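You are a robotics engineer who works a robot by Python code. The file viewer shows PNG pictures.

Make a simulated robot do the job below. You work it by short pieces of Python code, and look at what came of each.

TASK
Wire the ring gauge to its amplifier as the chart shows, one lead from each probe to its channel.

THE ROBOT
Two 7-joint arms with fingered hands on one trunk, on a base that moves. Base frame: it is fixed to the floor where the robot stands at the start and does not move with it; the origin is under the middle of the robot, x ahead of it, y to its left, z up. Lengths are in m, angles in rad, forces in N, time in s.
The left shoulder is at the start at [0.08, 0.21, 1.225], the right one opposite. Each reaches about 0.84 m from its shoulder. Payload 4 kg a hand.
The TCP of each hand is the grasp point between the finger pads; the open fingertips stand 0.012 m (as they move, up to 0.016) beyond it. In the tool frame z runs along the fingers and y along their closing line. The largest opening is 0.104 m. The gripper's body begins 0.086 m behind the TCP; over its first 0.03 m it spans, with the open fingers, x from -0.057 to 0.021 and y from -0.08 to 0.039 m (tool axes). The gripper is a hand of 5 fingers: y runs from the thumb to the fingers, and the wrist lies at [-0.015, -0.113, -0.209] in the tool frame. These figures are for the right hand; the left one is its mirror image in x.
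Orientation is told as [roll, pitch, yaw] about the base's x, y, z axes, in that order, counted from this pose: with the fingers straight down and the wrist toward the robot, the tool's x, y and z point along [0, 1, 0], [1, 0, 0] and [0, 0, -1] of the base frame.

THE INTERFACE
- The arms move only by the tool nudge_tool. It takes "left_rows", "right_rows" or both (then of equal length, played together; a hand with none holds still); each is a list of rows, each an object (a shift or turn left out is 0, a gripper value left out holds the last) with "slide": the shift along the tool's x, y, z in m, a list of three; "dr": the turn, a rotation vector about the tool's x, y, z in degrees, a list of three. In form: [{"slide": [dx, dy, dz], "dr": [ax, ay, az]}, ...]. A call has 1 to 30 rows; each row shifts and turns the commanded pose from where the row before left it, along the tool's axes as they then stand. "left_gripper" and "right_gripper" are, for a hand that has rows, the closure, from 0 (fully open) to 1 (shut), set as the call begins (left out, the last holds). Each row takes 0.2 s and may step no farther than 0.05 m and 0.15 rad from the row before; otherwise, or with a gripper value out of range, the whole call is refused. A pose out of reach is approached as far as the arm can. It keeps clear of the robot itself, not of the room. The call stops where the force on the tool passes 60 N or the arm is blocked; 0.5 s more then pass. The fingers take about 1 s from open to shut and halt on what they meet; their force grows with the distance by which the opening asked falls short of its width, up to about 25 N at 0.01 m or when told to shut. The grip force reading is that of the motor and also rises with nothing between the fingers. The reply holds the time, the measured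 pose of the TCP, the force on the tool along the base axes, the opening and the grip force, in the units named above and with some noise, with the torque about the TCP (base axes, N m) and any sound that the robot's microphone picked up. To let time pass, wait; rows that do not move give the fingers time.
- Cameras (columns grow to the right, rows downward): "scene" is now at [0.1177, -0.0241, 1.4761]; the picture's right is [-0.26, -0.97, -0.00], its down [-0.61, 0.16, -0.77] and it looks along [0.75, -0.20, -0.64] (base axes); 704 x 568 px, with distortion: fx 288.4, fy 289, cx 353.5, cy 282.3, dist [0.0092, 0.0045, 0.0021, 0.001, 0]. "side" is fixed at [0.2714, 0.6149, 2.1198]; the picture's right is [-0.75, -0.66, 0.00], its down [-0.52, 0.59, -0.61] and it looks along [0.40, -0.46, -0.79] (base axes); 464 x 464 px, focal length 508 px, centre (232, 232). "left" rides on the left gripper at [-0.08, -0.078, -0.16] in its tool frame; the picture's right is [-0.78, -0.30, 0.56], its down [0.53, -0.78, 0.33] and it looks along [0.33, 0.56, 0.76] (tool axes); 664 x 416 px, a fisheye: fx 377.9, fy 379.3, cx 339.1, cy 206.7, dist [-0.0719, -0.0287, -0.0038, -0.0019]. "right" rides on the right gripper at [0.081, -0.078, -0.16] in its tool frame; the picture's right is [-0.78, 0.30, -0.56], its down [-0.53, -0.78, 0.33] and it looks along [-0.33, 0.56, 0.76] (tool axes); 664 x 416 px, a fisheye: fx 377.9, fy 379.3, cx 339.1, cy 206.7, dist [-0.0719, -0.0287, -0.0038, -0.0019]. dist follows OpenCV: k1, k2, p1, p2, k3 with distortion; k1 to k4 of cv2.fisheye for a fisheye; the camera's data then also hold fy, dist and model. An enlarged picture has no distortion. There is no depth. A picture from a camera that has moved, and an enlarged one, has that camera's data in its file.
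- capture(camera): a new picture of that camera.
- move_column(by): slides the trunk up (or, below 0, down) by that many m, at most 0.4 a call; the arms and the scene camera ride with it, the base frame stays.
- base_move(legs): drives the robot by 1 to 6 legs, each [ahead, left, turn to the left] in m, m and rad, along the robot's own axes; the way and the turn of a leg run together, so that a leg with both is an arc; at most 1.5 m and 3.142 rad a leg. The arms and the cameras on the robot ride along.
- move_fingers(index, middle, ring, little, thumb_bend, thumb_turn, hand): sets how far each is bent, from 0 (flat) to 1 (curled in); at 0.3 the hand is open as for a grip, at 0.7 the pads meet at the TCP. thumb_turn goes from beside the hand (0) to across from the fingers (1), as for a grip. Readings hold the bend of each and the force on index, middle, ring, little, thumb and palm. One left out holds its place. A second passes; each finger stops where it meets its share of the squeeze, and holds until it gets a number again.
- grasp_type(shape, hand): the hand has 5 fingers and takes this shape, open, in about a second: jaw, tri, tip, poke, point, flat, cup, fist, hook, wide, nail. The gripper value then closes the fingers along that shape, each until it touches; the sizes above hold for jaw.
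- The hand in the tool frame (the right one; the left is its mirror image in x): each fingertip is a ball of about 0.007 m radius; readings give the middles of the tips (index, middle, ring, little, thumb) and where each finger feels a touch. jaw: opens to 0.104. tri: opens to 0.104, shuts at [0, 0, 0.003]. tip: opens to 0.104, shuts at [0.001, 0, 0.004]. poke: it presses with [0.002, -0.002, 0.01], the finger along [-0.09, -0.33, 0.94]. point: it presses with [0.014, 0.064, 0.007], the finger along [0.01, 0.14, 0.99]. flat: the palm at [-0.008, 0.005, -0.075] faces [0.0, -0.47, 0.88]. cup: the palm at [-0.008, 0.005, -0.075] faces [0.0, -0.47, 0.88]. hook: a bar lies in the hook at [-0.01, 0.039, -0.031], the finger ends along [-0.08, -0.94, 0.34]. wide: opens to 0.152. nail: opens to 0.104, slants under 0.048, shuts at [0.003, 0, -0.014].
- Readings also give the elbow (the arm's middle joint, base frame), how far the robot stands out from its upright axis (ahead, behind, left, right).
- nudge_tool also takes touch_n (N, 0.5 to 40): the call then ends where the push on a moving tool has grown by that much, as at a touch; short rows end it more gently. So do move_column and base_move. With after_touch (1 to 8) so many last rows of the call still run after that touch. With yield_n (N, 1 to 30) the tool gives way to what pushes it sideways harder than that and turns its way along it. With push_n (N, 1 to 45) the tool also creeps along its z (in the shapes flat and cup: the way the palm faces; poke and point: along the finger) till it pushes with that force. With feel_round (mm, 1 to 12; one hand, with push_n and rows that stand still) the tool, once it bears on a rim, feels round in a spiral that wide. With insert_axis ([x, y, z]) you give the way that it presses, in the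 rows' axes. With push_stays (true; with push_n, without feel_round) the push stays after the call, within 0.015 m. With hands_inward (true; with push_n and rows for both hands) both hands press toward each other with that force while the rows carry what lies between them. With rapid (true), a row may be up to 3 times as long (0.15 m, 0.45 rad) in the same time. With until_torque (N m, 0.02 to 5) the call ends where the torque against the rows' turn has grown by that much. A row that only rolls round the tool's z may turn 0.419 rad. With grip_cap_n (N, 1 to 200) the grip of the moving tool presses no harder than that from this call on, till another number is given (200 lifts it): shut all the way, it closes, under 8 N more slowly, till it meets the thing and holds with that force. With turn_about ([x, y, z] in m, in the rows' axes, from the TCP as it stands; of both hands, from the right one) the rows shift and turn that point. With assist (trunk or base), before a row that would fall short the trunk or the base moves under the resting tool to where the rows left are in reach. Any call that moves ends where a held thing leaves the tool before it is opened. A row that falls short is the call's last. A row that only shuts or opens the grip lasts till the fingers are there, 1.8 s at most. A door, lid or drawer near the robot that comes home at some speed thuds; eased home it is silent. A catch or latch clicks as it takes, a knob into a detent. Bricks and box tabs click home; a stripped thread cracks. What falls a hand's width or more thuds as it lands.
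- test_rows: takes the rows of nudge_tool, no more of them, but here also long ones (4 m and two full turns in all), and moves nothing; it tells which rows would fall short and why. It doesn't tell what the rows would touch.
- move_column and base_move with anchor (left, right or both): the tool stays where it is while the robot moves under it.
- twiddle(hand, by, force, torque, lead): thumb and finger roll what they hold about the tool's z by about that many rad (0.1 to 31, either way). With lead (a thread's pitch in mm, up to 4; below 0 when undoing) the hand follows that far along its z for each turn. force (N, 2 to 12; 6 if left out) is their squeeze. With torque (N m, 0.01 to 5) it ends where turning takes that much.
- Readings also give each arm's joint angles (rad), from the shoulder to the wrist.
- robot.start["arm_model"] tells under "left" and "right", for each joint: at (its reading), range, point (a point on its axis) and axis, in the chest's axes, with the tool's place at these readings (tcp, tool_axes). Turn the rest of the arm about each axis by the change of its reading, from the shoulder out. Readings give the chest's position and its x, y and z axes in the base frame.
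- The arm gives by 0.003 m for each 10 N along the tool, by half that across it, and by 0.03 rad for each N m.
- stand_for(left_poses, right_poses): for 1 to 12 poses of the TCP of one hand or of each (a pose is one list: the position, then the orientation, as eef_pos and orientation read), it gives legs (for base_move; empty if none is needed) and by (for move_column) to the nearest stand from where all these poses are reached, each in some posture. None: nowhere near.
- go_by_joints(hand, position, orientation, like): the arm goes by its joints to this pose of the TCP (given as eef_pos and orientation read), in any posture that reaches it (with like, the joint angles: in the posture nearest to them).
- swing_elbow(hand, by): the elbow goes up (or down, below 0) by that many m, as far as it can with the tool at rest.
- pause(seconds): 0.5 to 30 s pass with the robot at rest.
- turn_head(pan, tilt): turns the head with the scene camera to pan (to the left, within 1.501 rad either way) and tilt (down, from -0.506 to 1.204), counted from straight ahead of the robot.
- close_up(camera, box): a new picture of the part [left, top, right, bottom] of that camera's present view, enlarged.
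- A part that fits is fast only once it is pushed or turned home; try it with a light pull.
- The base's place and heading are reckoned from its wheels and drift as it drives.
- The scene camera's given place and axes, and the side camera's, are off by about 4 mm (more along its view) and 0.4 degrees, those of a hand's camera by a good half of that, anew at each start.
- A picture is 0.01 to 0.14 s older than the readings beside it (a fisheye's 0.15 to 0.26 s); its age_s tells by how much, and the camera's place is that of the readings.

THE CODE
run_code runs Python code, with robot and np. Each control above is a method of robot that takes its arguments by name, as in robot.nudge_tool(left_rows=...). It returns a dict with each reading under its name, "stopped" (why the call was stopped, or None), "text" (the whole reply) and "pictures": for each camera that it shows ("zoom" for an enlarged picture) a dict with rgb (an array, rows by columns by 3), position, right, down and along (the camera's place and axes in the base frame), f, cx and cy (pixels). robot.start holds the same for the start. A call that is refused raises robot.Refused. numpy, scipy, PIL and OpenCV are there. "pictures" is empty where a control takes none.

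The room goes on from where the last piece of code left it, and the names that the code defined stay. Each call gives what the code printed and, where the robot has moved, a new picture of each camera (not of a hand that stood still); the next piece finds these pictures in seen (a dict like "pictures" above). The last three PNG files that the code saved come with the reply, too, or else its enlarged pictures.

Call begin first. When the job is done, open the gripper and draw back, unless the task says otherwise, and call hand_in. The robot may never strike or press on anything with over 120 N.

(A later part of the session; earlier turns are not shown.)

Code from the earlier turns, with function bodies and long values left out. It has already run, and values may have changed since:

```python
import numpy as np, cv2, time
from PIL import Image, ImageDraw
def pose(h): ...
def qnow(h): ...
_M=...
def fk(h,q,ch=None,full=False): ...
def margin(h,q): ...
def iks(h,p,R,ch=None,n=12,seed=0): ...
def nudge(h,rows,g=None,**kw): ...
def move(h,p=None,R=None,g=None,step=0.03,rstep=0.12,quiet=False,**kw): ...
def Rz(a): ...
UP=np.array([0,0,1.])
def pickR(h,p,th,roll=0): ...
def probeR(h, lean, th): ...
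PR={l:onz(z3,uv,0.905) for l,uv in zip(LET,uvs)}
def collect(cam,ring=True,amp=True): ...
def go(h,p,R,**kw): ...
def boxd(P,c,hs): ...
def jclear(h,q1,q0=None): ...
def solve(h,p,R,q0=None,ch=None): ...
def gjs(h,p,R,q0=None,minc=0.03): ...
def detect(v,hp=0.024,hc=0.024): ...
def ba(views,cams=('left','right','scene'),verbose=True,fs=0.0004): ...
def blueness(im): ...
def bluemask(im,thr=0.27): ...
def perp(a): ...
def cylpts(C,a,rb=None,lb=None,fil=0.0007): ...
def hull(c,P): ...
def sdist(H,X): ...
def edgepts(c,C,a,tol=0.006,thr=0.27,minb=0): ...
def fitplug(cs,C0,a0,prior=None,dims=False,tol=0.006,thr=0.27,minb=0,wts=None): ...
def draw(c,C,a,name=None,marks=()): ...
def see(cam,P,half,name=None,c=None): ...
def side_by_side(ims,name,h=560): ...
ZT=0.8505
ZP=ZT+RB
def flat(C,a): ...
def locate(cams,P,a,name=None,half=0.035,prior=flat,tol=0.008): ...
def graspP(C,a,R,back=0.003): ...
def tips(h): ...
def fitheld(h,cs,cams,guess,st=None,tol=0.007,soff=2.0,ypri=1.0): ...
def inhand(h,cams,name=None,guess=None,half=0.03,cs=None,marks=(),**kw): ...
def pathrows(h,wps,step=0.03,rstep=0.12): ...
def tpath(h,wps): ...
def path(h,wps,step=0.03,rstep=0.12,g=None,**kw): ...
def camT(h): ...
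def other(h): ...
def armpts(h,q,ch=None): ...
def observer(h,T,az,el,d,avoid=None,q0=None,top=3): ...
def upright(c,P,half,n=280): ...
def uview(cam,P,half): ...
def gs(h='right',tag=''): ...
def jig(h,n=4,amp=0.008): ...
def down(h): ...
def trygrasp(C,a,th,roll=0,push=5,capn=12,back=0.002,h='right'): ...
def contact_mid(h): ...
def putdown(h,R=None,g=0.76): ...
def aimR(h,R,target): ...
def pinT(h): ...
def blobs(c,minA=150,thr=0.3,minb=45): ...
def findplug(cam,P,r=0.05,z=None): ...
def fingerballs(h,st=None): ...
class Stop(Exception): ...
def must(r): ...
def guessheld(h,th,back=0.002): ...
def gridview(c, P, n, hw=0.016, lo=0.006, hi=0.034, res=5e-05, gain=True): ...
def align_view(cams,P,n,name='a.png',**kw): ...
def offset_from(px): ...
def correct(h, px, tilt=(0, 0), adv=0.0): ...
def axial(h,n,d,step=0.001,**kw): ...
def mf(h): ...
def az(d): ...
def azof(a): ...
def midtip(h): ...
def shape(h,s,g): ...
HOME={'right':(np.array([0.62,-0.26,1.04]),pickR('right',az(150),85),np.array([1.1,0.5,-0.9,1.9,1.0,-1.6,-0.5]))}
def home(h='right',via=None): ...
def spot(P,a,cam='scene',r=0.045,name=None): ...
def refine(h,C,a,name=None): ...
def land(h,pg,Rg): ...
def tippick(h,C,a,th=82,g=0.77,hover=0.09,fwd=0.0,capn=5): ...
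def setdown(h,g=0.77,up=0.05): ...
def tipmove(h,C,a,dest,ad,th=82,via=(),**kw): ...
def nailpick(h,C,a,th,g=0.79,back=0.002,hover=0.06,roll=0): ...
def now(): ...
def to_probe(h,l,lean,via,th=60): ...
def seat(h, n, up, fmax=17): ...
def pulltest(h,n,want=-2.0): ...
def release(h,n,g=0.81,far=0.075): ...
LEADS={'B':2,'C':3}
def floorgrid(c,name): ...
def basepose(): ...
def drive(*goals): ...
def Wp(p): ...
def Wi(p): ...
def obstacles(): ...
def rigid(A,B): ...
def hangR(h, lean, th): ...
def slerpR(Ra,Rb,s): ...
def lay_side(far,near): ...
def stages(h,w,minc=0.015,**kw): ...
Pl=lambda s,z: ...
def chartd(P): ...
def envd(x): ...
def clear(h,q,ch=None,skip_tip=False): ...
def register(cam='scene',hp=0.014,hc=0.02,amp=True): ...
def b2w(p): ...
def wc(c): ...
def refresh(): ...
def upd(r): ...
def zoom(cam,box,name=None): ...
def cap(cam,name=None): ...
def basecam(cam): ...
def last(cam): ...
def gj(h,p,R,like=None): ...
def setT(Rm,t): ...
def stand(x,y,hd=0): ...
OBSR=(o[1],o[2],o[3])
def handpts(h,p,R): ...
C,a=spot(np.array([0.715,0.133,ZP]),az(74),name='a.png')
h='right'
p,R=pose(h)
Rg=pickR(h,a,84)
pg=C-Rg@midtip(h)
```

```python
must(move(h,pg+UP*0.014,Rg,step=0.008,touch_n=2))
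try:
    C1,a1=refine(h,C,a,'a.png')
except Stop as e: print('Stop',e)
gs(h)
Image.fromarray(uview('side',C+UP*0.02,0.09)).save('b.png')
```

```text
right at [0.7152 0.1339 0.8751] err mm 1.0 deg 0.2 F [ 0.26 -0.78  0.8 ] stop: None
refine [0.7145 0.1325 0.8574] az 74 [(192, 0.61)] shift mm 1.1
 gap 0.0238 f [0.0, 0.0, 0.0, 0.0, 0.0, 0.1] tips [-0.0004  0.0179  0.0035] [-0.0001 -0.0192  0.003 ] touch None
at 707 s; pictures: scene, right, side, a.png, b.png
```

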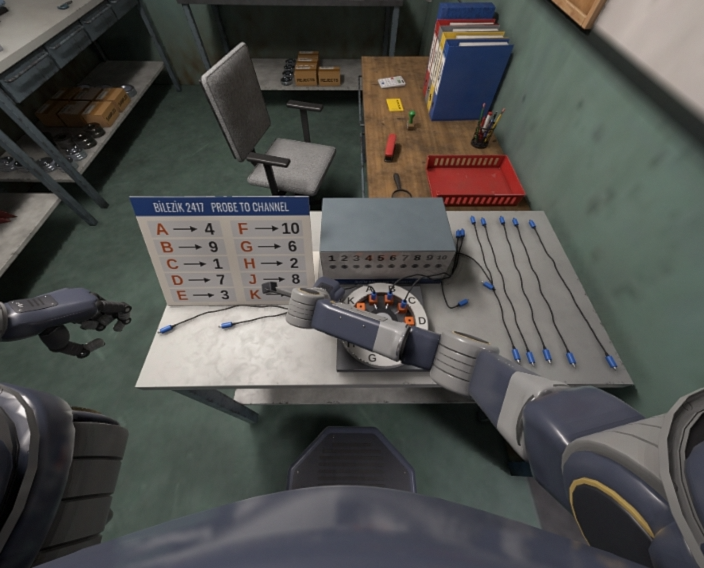

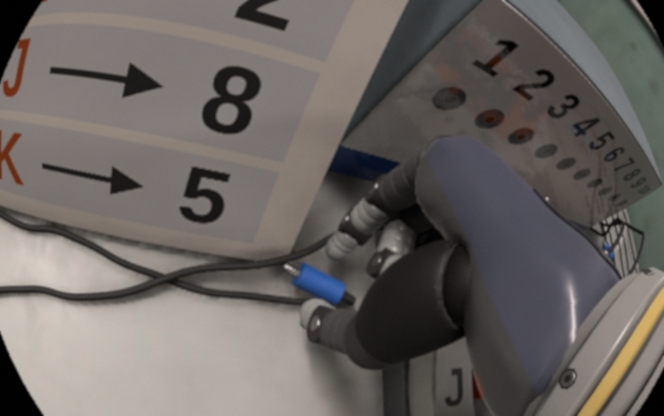

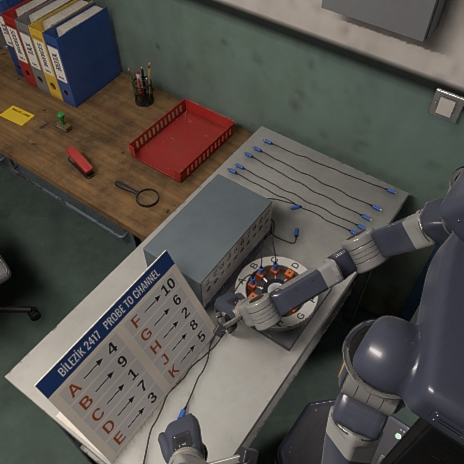

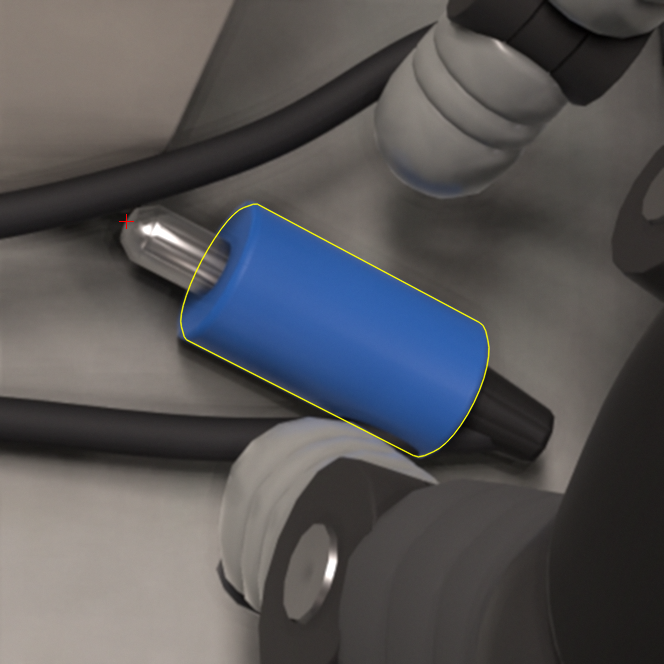

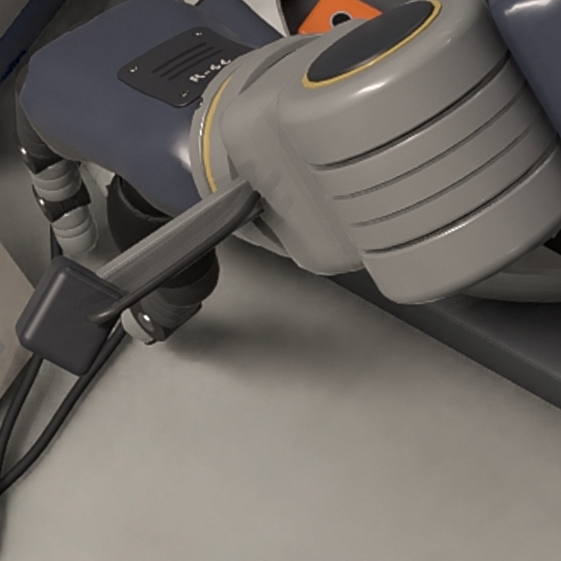

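```python
C,a=C1,a1
Rg=pickR(h,a,84); pg=C-Rg@midtip(h)
z=land(h,pg,Rg)
if z>C[2]+0.005: raise Stop('landed high')
nudge(h,[{}]*5,g=1.0,grip_cap_n=5,push_n=3,insert_axis=down(h)); gs(h,'shut')
p,R=pose(h)
for d in (185,195,205,215):
    pd=np.array([0.575,0.18,p[2]+0.014]); pm=np.array([0.66,0.16,p[2]+0.014])
    print(d,tpath(h,[(p+UP*0.014,R),(pm,pickR(h,az(100),84)),(pd,pickR(h,az(d),84))]))
    Rl=pickR('left',az(d),58); print('   left',[ (np.round(q,2),round(margin('left',q),2)) for q in iks('left',np.array([0.575,0.18,ZP]),Rl,n=6)[:1]])
```

```text
landed tips z 0.8583 0.8591 [0.8, 0.0, 0.1, 0.1, 0.0, 0.0] touch
shut gap 0.0083 f [6.7, 0.1, 0.0, 0.0, 5.0, 0.0] tips [0.0004 0.0104 0.0038] [-0.0005 -0.0127  0.0019] touch [[0.0014, 0.0079, 0.0048], None, None, None, [0.0015, -0.0081, 0.0044]] 
185 every row is in reach
   left [(array([ 0.75,  0.86, -1.74,  0.95, -1.3 ,  1.36,  1.88]), 0.65)]
195 every row is in reach
   left [(array([ 0.84,  0.94, -1.95,  1.04, -1.1 ,  1.17,  1.94]), 0.62)]
205 every row is in reach
   left [(array([ 1.03,  0.77, -1.77,  1.13, -1.39,  1.21,  2.1 ]), 0.79)]
215 every row is in reach
   left [(array([ 1.19,  0.73, -1.82,  1.23, -1.44,  1.12,  2.21]), 0.68)]
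at 712 s; pictures: scene, right, side
```

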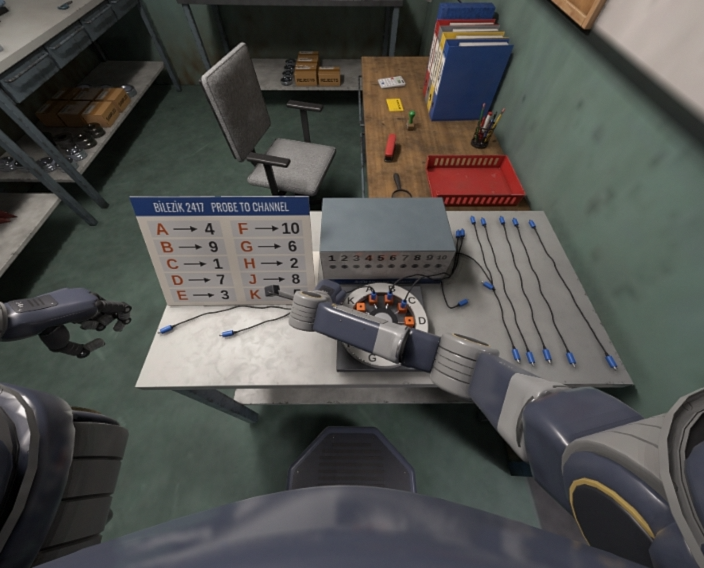

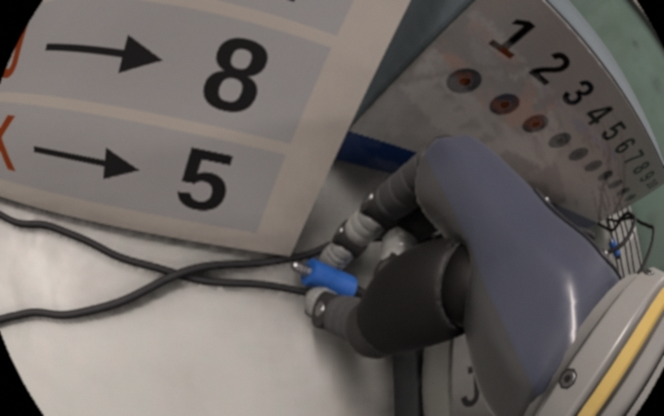

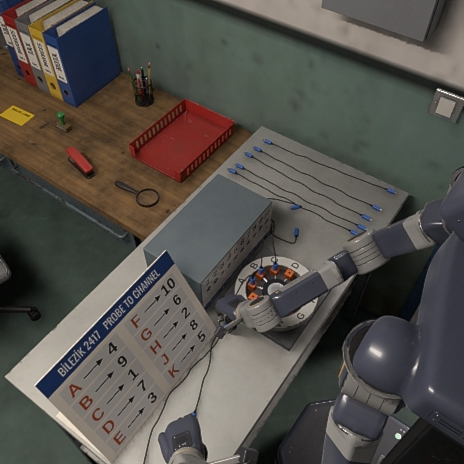

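```python
p,R=pose(h); zz=p[2]+0.014
must(path(h,[(p+np.array([-0.006,0,0.014]),R),(np.array([0.655,0.155,zz]),pickR(h,az(85),84)),(np.array([0.60,0.175,zz]),pickR(h,az(145),84)),(np.array([0.575,0.18,zz]),pickR(h,az(205),84))],step=0.025,rstep=0.14)); gs(h,'moved')
P=setdown(h); print(P)
```

```text
right at [0.5764 0.1809 0.8761] err mm 1.7 F [0.07 0.41 0.2 ] gap 0.0083 q [-0.05  0.91 -1.56  0.99  1.65 -0.92 -1.08] stop: None
moved gap 0.0083 f [5.2, 0.0, 0.0, 0.0, 5.3, 0.1] tips [0.0004 0.0104 0.0038] [-0.0005 -0.0127  0.0019] touch [[0.0009, 0.0062, 0.0041], None, None, None, [0.0011, -0.0081, 0.0041]] 
[0.5762 0.1831 0.8586]
at 721 s; pictures: scene, right, side
```

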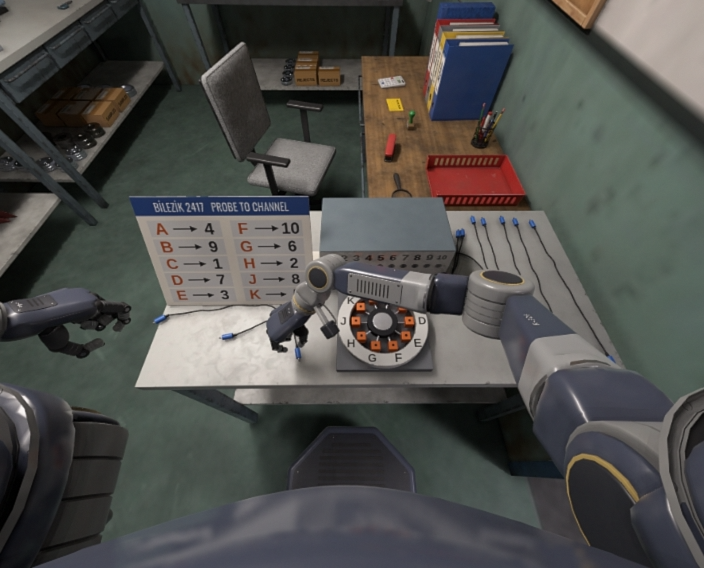

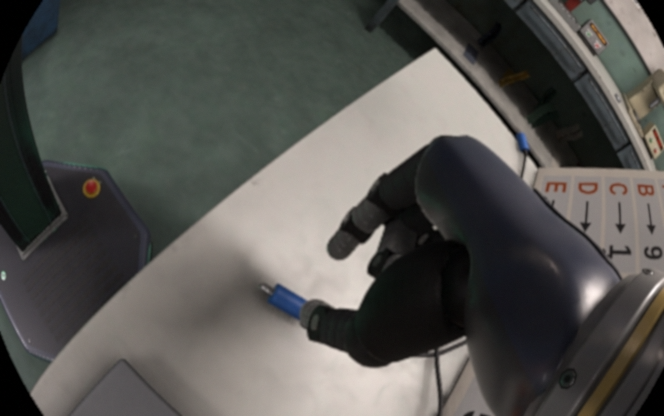

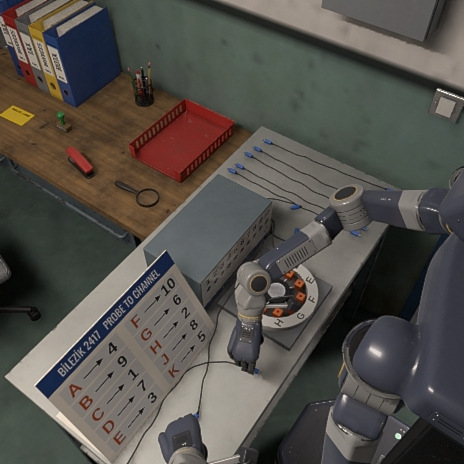

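```python
p,R=pose(h)
stages(h,[(np.array([0.57,0.12,1.04]),pickR(h,az(185),84)),(np.array([0.60,-0.1,1.07]),slerpR(pickR(h,az(185),84),HOME[h][1],0.6))],step=0.04,rstep=0.14)
home()
shape(h,'nail',0.79)
must(gjs(h,OBSR[0]+np.array([-0.04,-0.03,0.03]),OBSR[1],OBSR[2])); must(path(h,[(OBSR[0],OBSR[1])]))
C,a=spot(P,az(205)); c=see('scene',np.array([0.66,0.25,ZT]),0.25,'a.png')
```

```text
right at [0.5704 0.1198 1.0403] err mm 0.5 F [ 0.22 -0.18 -0.1 ] gap 0.0244 q [ 0.37  1.14 -1.61  1.72  1.39 -0.99 -0.26] stop: None
   clear (0.18, 'amp', 2)
right at [ 0.6025 -0.101   1.0694] err mm 2.7 F [ 0.23 -0.38 -0.4 ] gap 0.0244 q [ 1.26  1.2  -1.69  2.05  1.55 -1.09 -0.47] stop: None
   clear (0.183, 'wall', 6)
plan [ 1.68  0.87 -1.46  1.83  1.46 -1.48 -0.87] e 0.0000 clear (0.152, 'ring', 0)
right gj [ 0.6208 -0.2591  1.0389] q [ 1.7   0.9  -1.5   1.84  1.48 -1.45 -0.87] elbow [ 0.306 -0.429  1.17 ] stop None
plan [ 1.29  0.26 -0.54  1.55  1.65 -1.83 -2.08] e 0.0000 clear (0.151, 'amp', 0)
right gj [ 0.6818 -0.2246  1.0845] q [ 1.31  0.26 -0.55  1.56  1.66 -1.83 -2.08] elbow [ 0.349 -0.254  1.062] stop None
right at [ 0.7242 -0.1967  1.0536] err mm 1.8 F [-0.1  -0.01 -0.1 ] gap 0.0214 q [ 1.18  0.28 -0.59  1.43  1.64 -1.67 -2.18] stop: None
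spot [0.5739 0.177  0.8575] az 201 [(166, 0.57)] others []
at 733 s; pictures: scene, right, side, a.png
```

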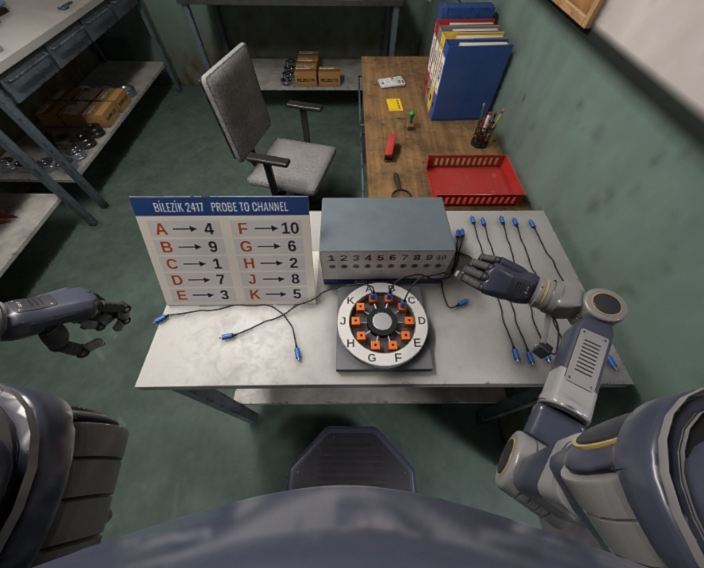

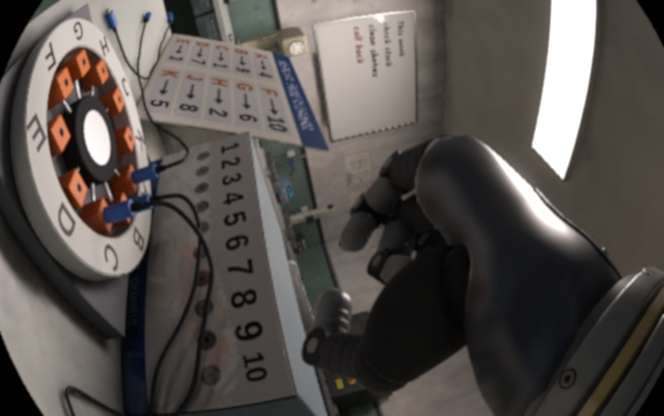

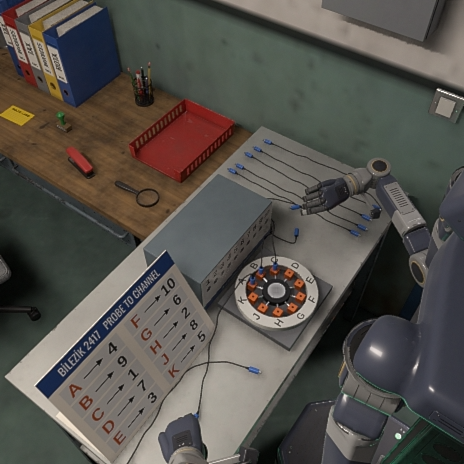

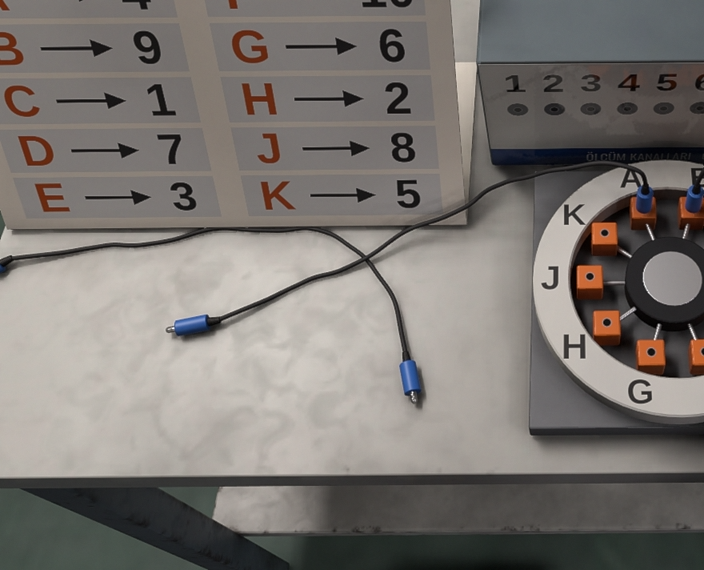

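```python
h='left'; print(qnow(h), _M[h]['rng'].T)
Rg=pickR(h,a,58); pg=C-Rg@midtip(h)
for q in iks(h,pg+UP*0.1,Rg,n=14): print(np.round(q,2),round(margin(h,q),2),clear(h,q),jclear(h,q))
Rp=probeR(h,155,62); 
for q in iks(h,PR['K']+UP*0.03,Rp,n=14): print('K',np.round(q,2),round(margin(h,q),2),clear(h,q,skip_tip=True))
print(pose(h))
```

```text
[ 1.717  0.639 -0.754  1.81   1.272 -2.009 -0.899] [[-1.8675 -1.1519 -2.5656  0.0349 -2.8623 -2.0071 -3.002 ]
 [ 1.8675  2.1642  2.5656  2.5656  2.8623  2.0071  3.002 ]]
[ 1.04  1.05 -1.9   1.41 -1.17  1.16  2.24] 0.66 (0.083, 'table', 0) (0.01, 'chart', 0)
[ 1.1   0.8  -1.64  1.41  1.65 -1.41 -0.84] 0.6 (0.083, 'table', 0) (0.083, 'table', 0)
[-0.45  1.36  2.26  1.41  1.83  1.69  0.92] 0.31 (0.083, 'table', 0) (0.062, 'table', 0)
K [ 0.56  0.04 -0.75  1.41 -1.91  1.03  0.39] 0.95 (0.04, 'ring', 0)
K [-1.08  0.06  0.97  1.41 -1.99  1.1   0.36] 0.79 (0.04, 'ring', 0)
K [ 1.13  0.19 -1.5   1.41 -1.76  0.88  0.44] 0.73 (0.04, 'ring', 0)
K [ 0.76  0.95 -2.17  1.41  0.18  0.25 -0.6 ] 0.39 (0.04, 'ring', 0)
K [ 0.07  0.03 -0.24  1.41  1.21 -1.05 -2.76] 0.24 (0.04, 'ring', 0)
K [-0.79  0.04  0.66  1.41  1.18 -1.08 -2.77] 0.23 (0.04, 'ring', 0)
K [ 1.69 -0.18 -1.64  1.41  1.03 -1.22 -2.85] 0.15 (0.04, 'ring', 0)
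K [-0.74  1.26  2.53  1.41  2.71  1.58 -0.79] 0.03 (0.04, 'ring', 0)
(array([0.5006, 0.4526, 1.0974]), array([[ 0.4999,  0.8651, -0.0425],
       [ 0.8614, -0.5017, -0.0792],
       [-0.0899,  0.003 , -0.9959]]))
at 733 s; pictures: none, as the robot has not moved
```

```python
qg=np.array([1.04,1.05,-1.9,1.41,-1.17,1.16,2.24])
best=None
for pp in ([0.45,0.3,1.1],[0.42,0.35,1.12],[0.45,0.25,1.05],[0.40,0.3,1.05]):
    q,e=solve(h,np.array(pp),Rg,qg); print(pp,np.round(q,2),round(e,4),jclear(h,q))
```

```text
[0.45, 0.3, 1.1] [ 1.58  1.65 -1.98  1.85 -0.75  1.34  2.03] 0.0 (0.151, 'chart', 0)
[0.42, 0.35, 1.12] [ 1.7   1.75 -1.98  1.8  -0.69  1.47  1.87] 0.0 (0.169, 'chart', 0)
[0.45, 0.25, 1.05] [ 1.48  1.53 -2.11  1.91 -0.87  1.13  2.1 ] 0.0 (0.121, 'chart', 0)
[0.4, 0.3, 1.05] [ 1.65  1.66 -2.21  1.9  -0.8   1.19  1.85] 0.0 (0.119, 'chart', 0)
at 733 s; pictures: none, as the robot has not moved
```

```python
must(gjs(h,np.array([0.45,0.25,1.05]),Rg,qg))
nailpick(h,C,a,58)
inhand(h,[h],'a.png',th0=60)
```

```text
plan [ 1.48  1.53 -2.11  1.91 -0.87  1.13  2.1 ] e 0.0000 clear (0.121, 'chart', 0)
left gj [0.45   0.2502 1.0512] q [ 1.47  1.58 -2.13  1.92 -0.82  1.1   2.06] elbow [0.29  0.523 1.366] stop None
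left at [0.5706 0.1777 0.858 ] err mm 2.4 F [-0.08 -0.21  0.1 ] gap 0.0207 q [ 0.88  1.04 -2.14  1.13 -0.88  0.98  1.94] stop: None
refine [0.5764 0.1806 0.8575] az 201 [(191, 0.72)] shift mm 4.4
landed tips z 0.8586 0.8585 [0.0, 0.3, 0.1, 0.0, 0.1, 0.0] touch
shut gap 0.0088 f [10.7, 0.0, 0.0, 0.0, 6.7, 0.0] tips [-0.0041  0.0104 -0.0144] [-0.0032 -0.0139 -0.0143] touch [[-0.0005, 0.0091, -0.012], None, None, None, [-0.0035, -0.0077, -0.0145]] 
lift gap 0.0073 f [10.5, 0.0, 0.0, 0.1, 10.6, 0.1] tips [-0.0049  0.0103 -0.0134] [-0.0032 -0.0139 -0.0143] touch [[-0.0033, 0.0061, -0.0134], None, None, None, [-0.0048, -0.0079, -0.0122]] 
in hand [-0.0041 -0.002  -0.0106] [-0.8627 -0.1019  0.4954] theta 60.1 [(121, 0.91)] offs mm [array([0., 0., 0.])]
at 749 s; pictures: scene, left, side, a.png
```

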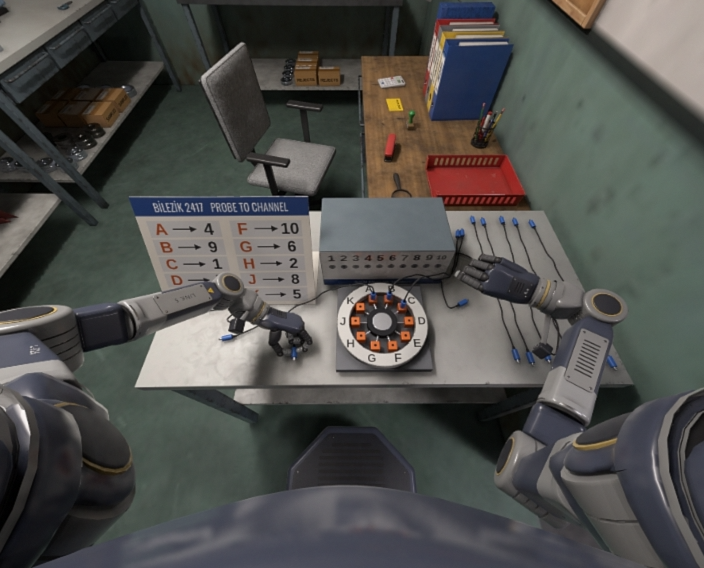

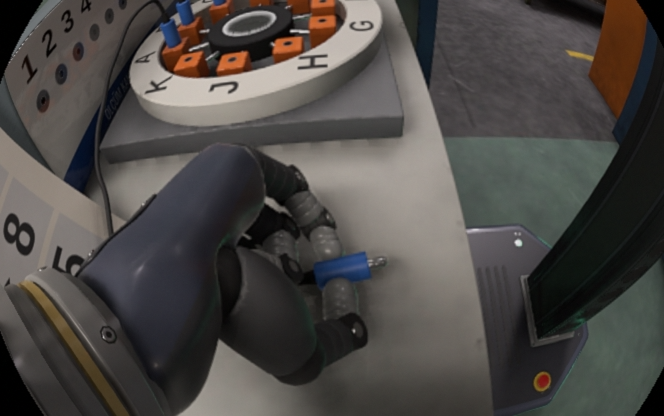

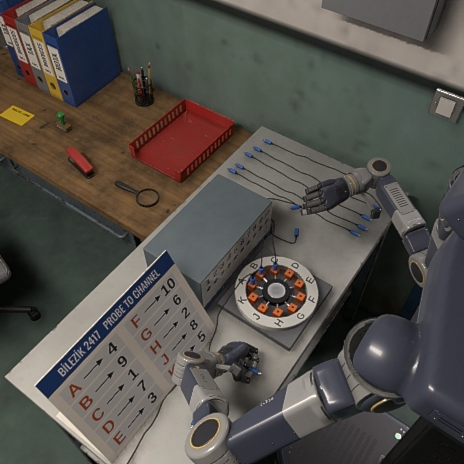

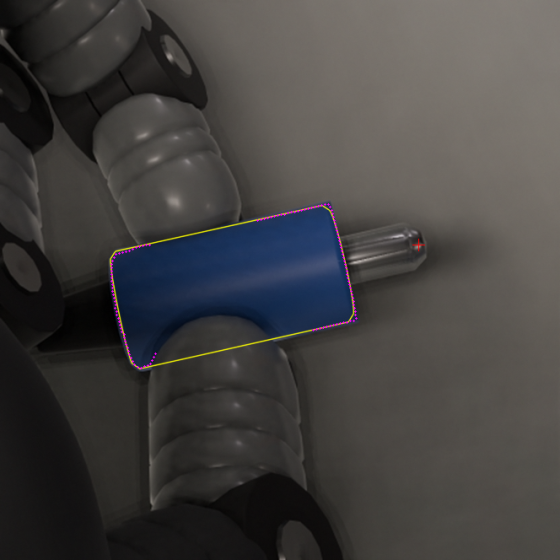

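```python
to_probe(h,'K',155,[np.array([0.66,0.10,0.96])])
align_view(['left','right'],PR['K'],UP)
```

```text
left at [0.7131 0.0173 0.9466] err mm 1.1 F [ 0.54 -0.46 -0.8 ] gap 0.0068 q [ 0.97  0.58 -1.77  1.41 -1.24  0.57  0.49] stop: None
 gap 0.0068 f [10.7, 0.1, 0.0, 0.0, 10.9, 0.0] tips [-0.0049  0.0103 -0.0134] [-0.0028 -0.0126 -0.0151] touch [[-0.0036, 0.0058, -0.0126], None, None, None, [-0.0046, -0.0078, -0.0136]] 
elbow [0.365 0.38  1.106]
left at [0.7135 0.0194 0.9205] err mm 1.6 deg 0.1 F [ 0.24 -0.48 -0.2 ] stop: None
camera at [0.5845 0.1651 0.9215] from ring centre 0.218
panel width 641 20 px/mm; e [array([-0.7624, -0.6471,  0.    ]), array([ 0.9406, -0.3396,  0.    ])]
at 756 s; pictures: scene, left, side, a.png
```

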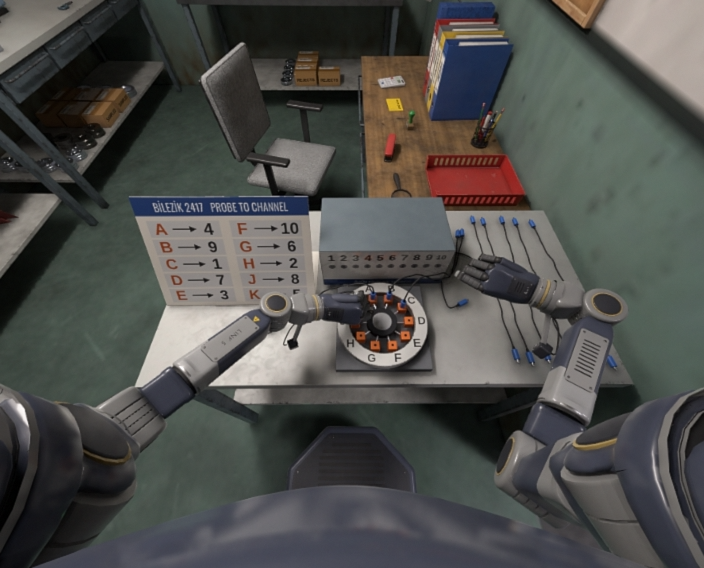

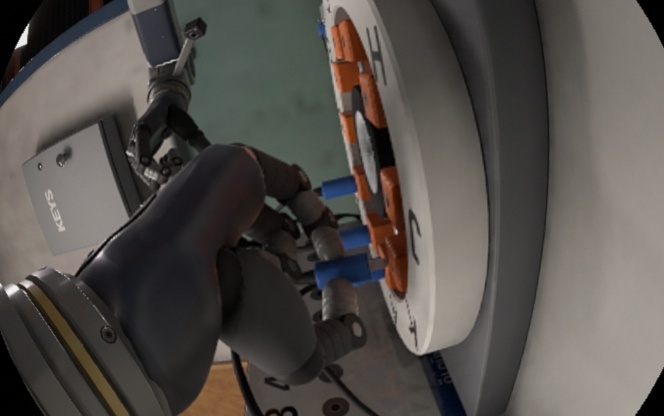

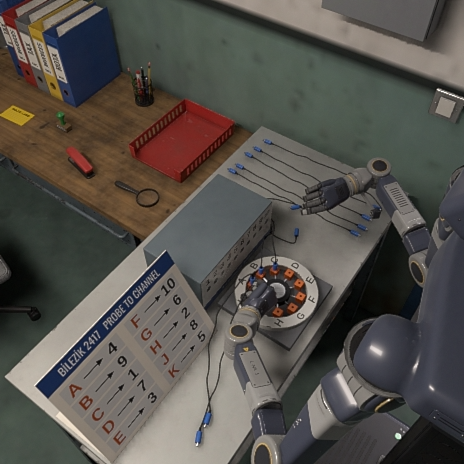

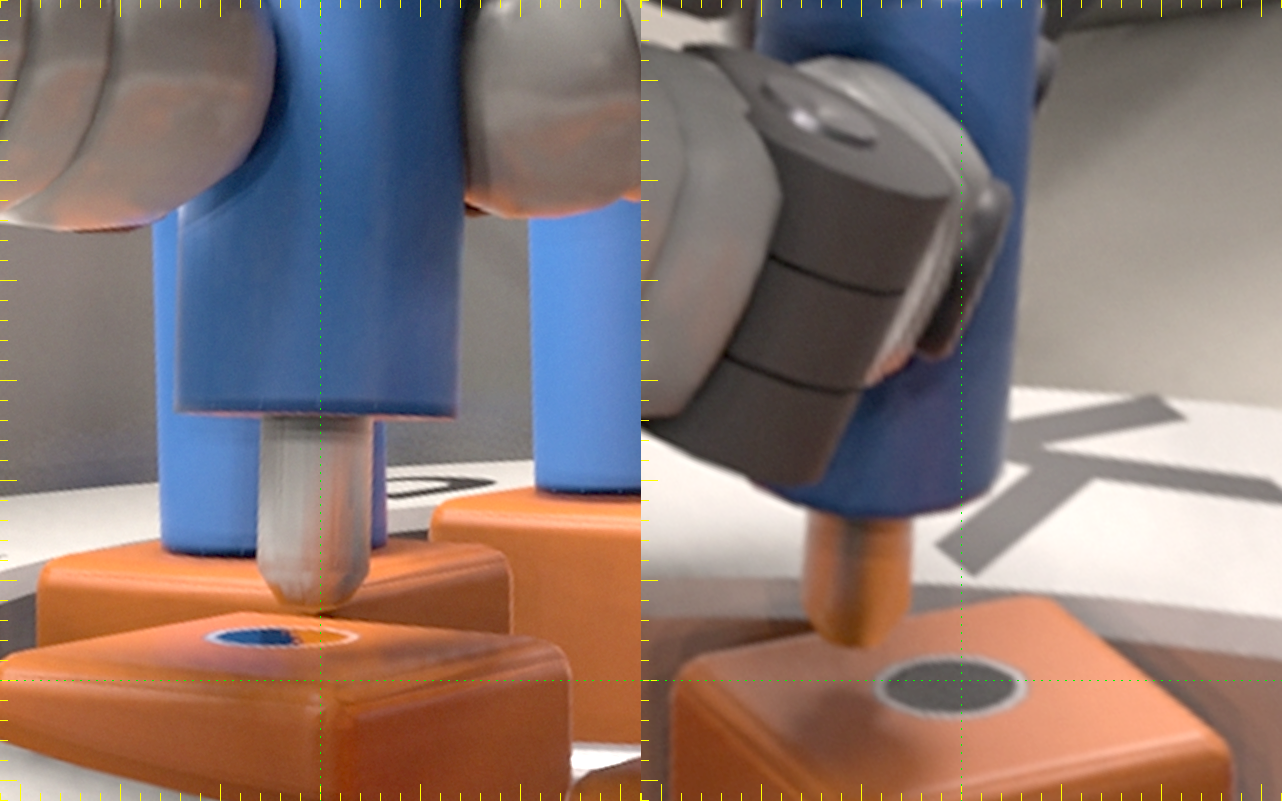

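```python
correct(h,[31,-93],(-1.5,-4.3),-0.001)
align_view(['left','right'],PR['K'],UP)
```

```text
offset mm [-4.08  2.41  0.  ] tilt [-2.6  5.4  0. ]
left at [0.7169 0.0177 0.9221] err mm 1.4 deg 0.2 F [-0.46  0.77  0.2 ] stop: None
panel width 641 20 px/mm; e [array([-0.7722, -0.6353,  0.    ]), array([ 0.9405, -0.3397,  0.    ])]
at 757 s; pictures: scene, left, side, a.png
```

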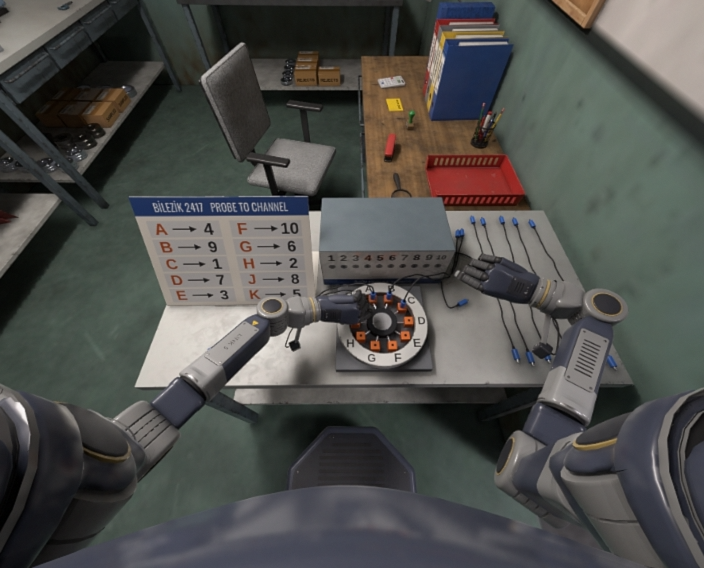

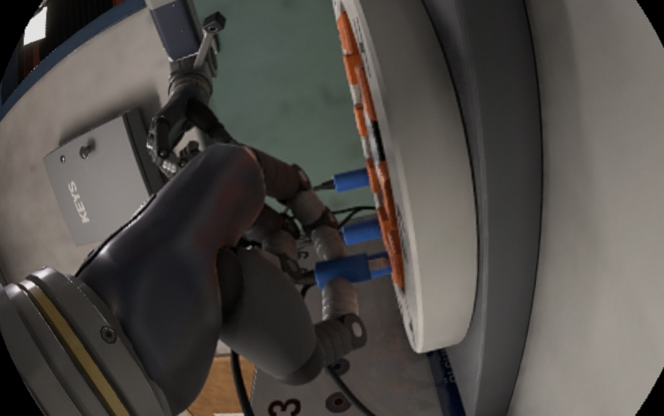

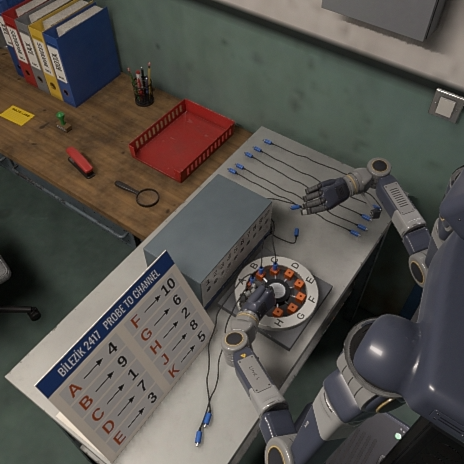

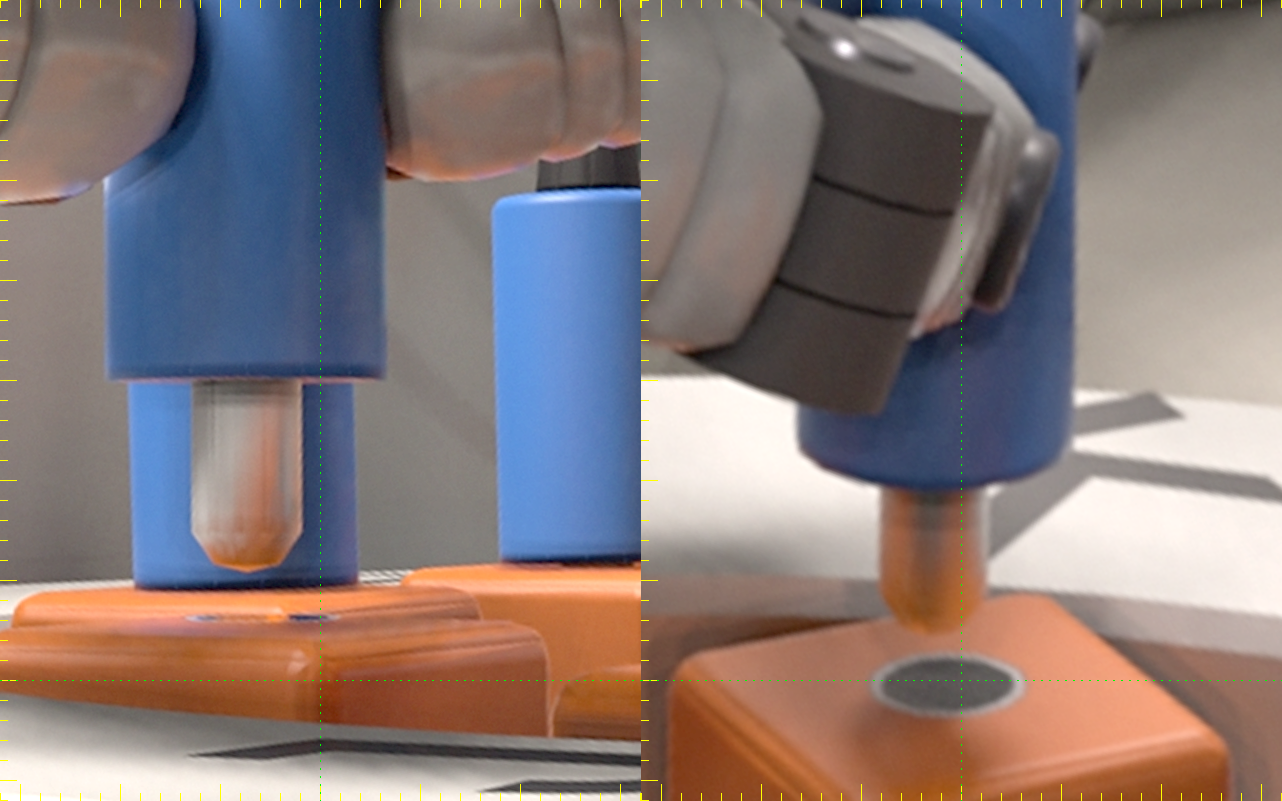

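```python
correct(h,[-16,-15],(0,0),0.0)
align_view(['left','right'],PR['K'],UP)
```

```text
offset mm [-0.24  1.55  0.  ] tilt [0. 0. 0.]
left at [0.7164 0.0169 0.9234] err mm 1.7 deg 0.0 F [-0.05 -0.61 -0.4 ] stop: None
panel width 641 20 px/mm; e [array([-0.7675, -0.6411,  0.    ]), array([ 0.9406, -0.3395,  0.    ])]
at 758 s; pictures: scene, side, a.png
```

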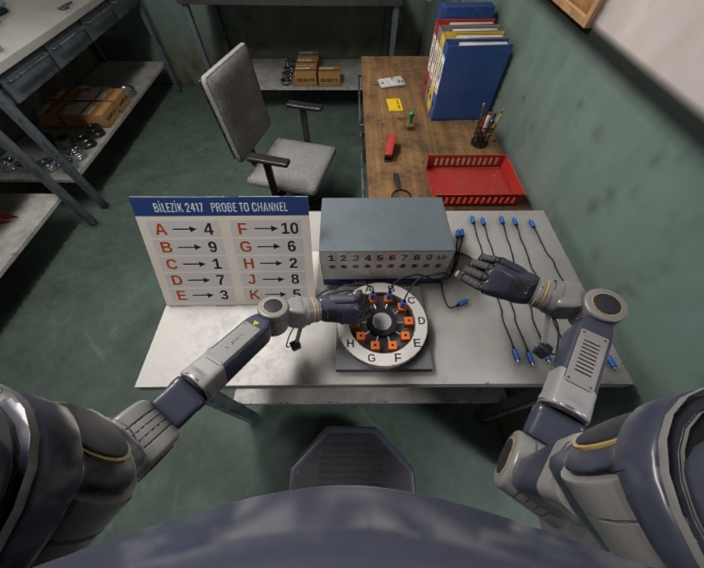

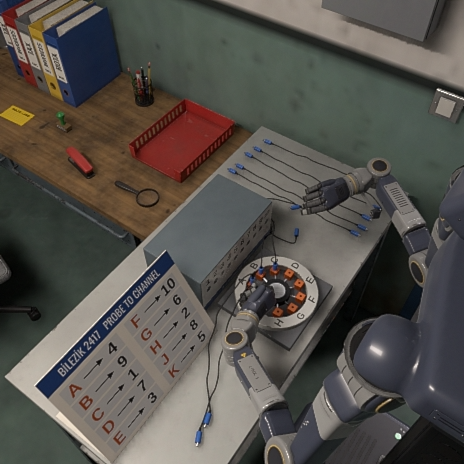

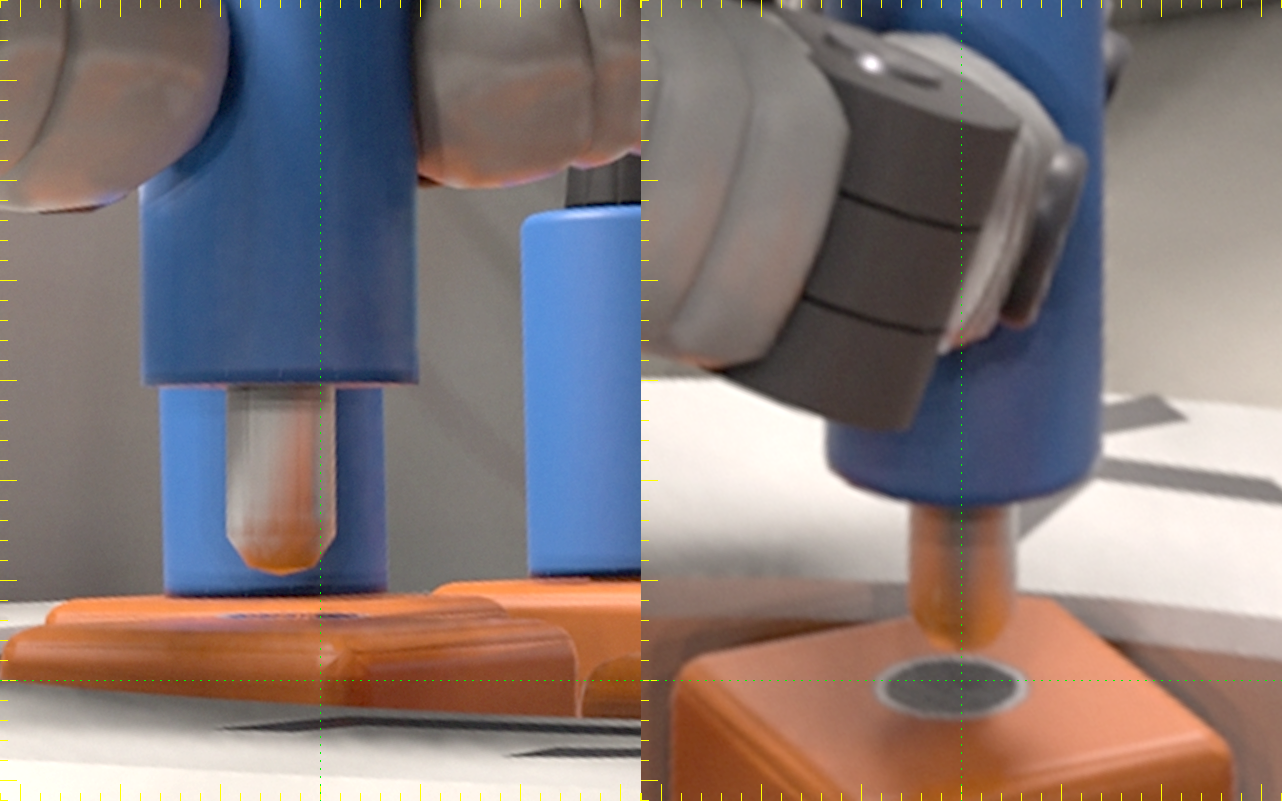

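```python
if seat(h,UP,0.002):
    pulltest(h,UP); release(h,UP); LEADS['K']=9
    Image.fromarray(uview('right',PR['K']+UP*0.015,0.05)).save('a.png')
```

```text
depth 2.9 push 1.5 side 0.6 grip [11.3, 0.1, 0.1, 0.0, 11.5, 0.0] 
  depth 5.2 push 3.1 side 0.7 grip [18.2, 0.0, 0.0, 0.0, 19.3, 0.1] 
  depth 5.1 push 4.2 side 1.0 grip [18.3, 0.0, 0.1, 0.0, 19.3, 0.0] 
  depth 6.8 push 6.2 side 0.5 grip [18.5, 0.0, 0.0, 0.1, 19.7, 0.1] 
  depth 6.8 push 8.5 side 0.3 grip [18.9, 0.1, 0.0, 0.0, 19.3, 0.0] 
  depth 9.2 push 10.2 side 0.2 grip [19.2, 0.0, 0.0, 0.0, 19.8, 0.0] 
   HEARD snap
  depth 12.7 push 7.9 side 0.4 grip [19.3, 0.0, 0.0, 0.0, 19.6, 0.0] 
  depth 12.5 push 10.6 side 1.9 grip [19.7, 0.0, 0.0, 0.0, 21.3, 0.0] 
snap True
pull -3.4 N after 1.5 mm
left at [0.6581 0.0513 1.0023] err mm 0.8 F [-0.37 -0.33 -0.2 ] gap 0.02 q [ 1.44  0.61 -2.06  1.7  -1.2   0.64  0.44] stop: None
at 778 s; pictures: scene, left, side, a.png
```

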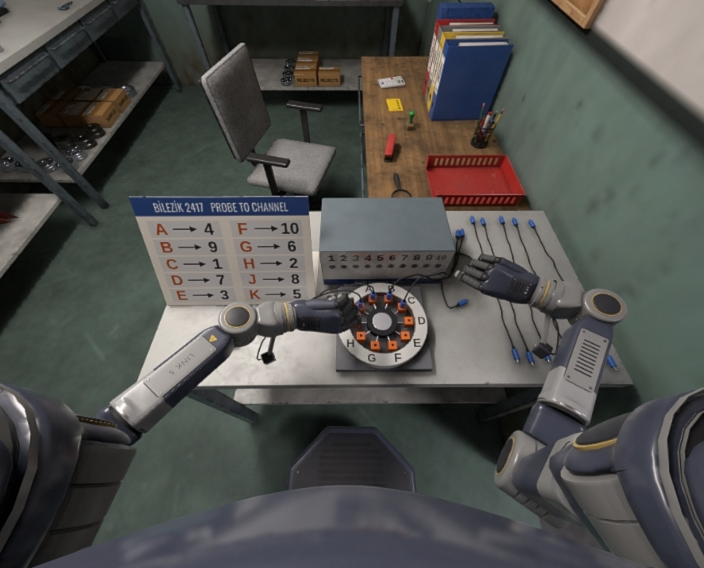

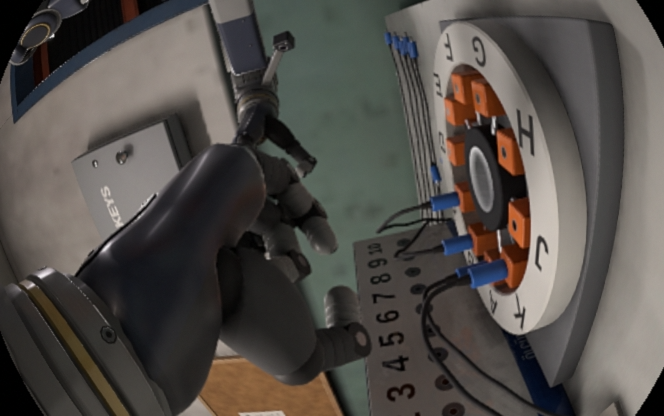

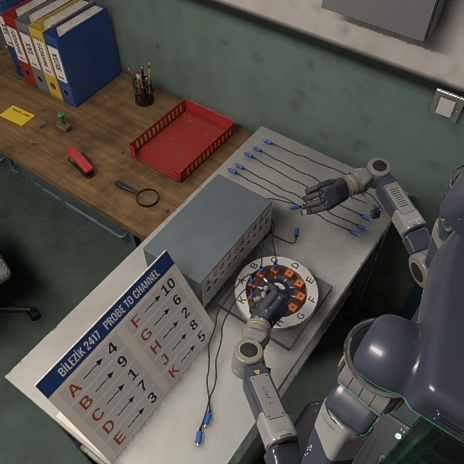

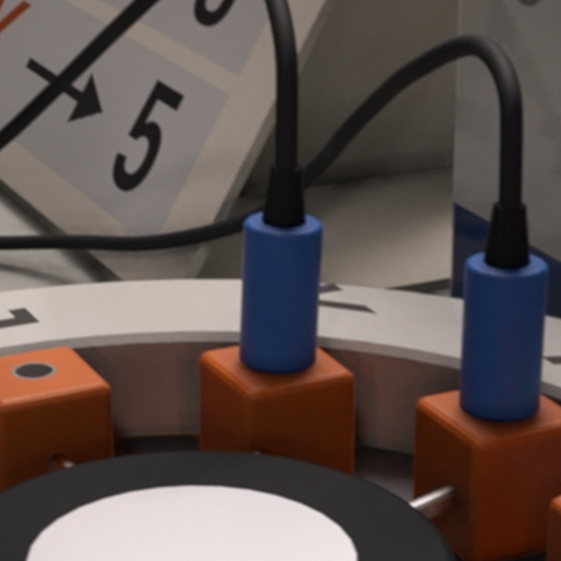

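```python
p,R=pose(h); must(path(h,[(np.array([0.55,0.18,1.12]),R)],step=0.04))
Image.fromarray(uview('side',np.array([0.68,0.25,ZT]),0.22)).save('a.png')
print(qnow(h))
```

```text
left at [0.5505 0.1788 1.1185] err mm 2.0 F [ 0.3   0.02 -0.5 ] gap 0.02 q [ 1.86  1.33 -2.2   2.12 -0.53  0.78  0.11] stop: None
[ 1.861  1.326 -2.203  2.117 -0.534  0.782  0.113]
at 780 s; pictures: scene, left, side, a.png
```

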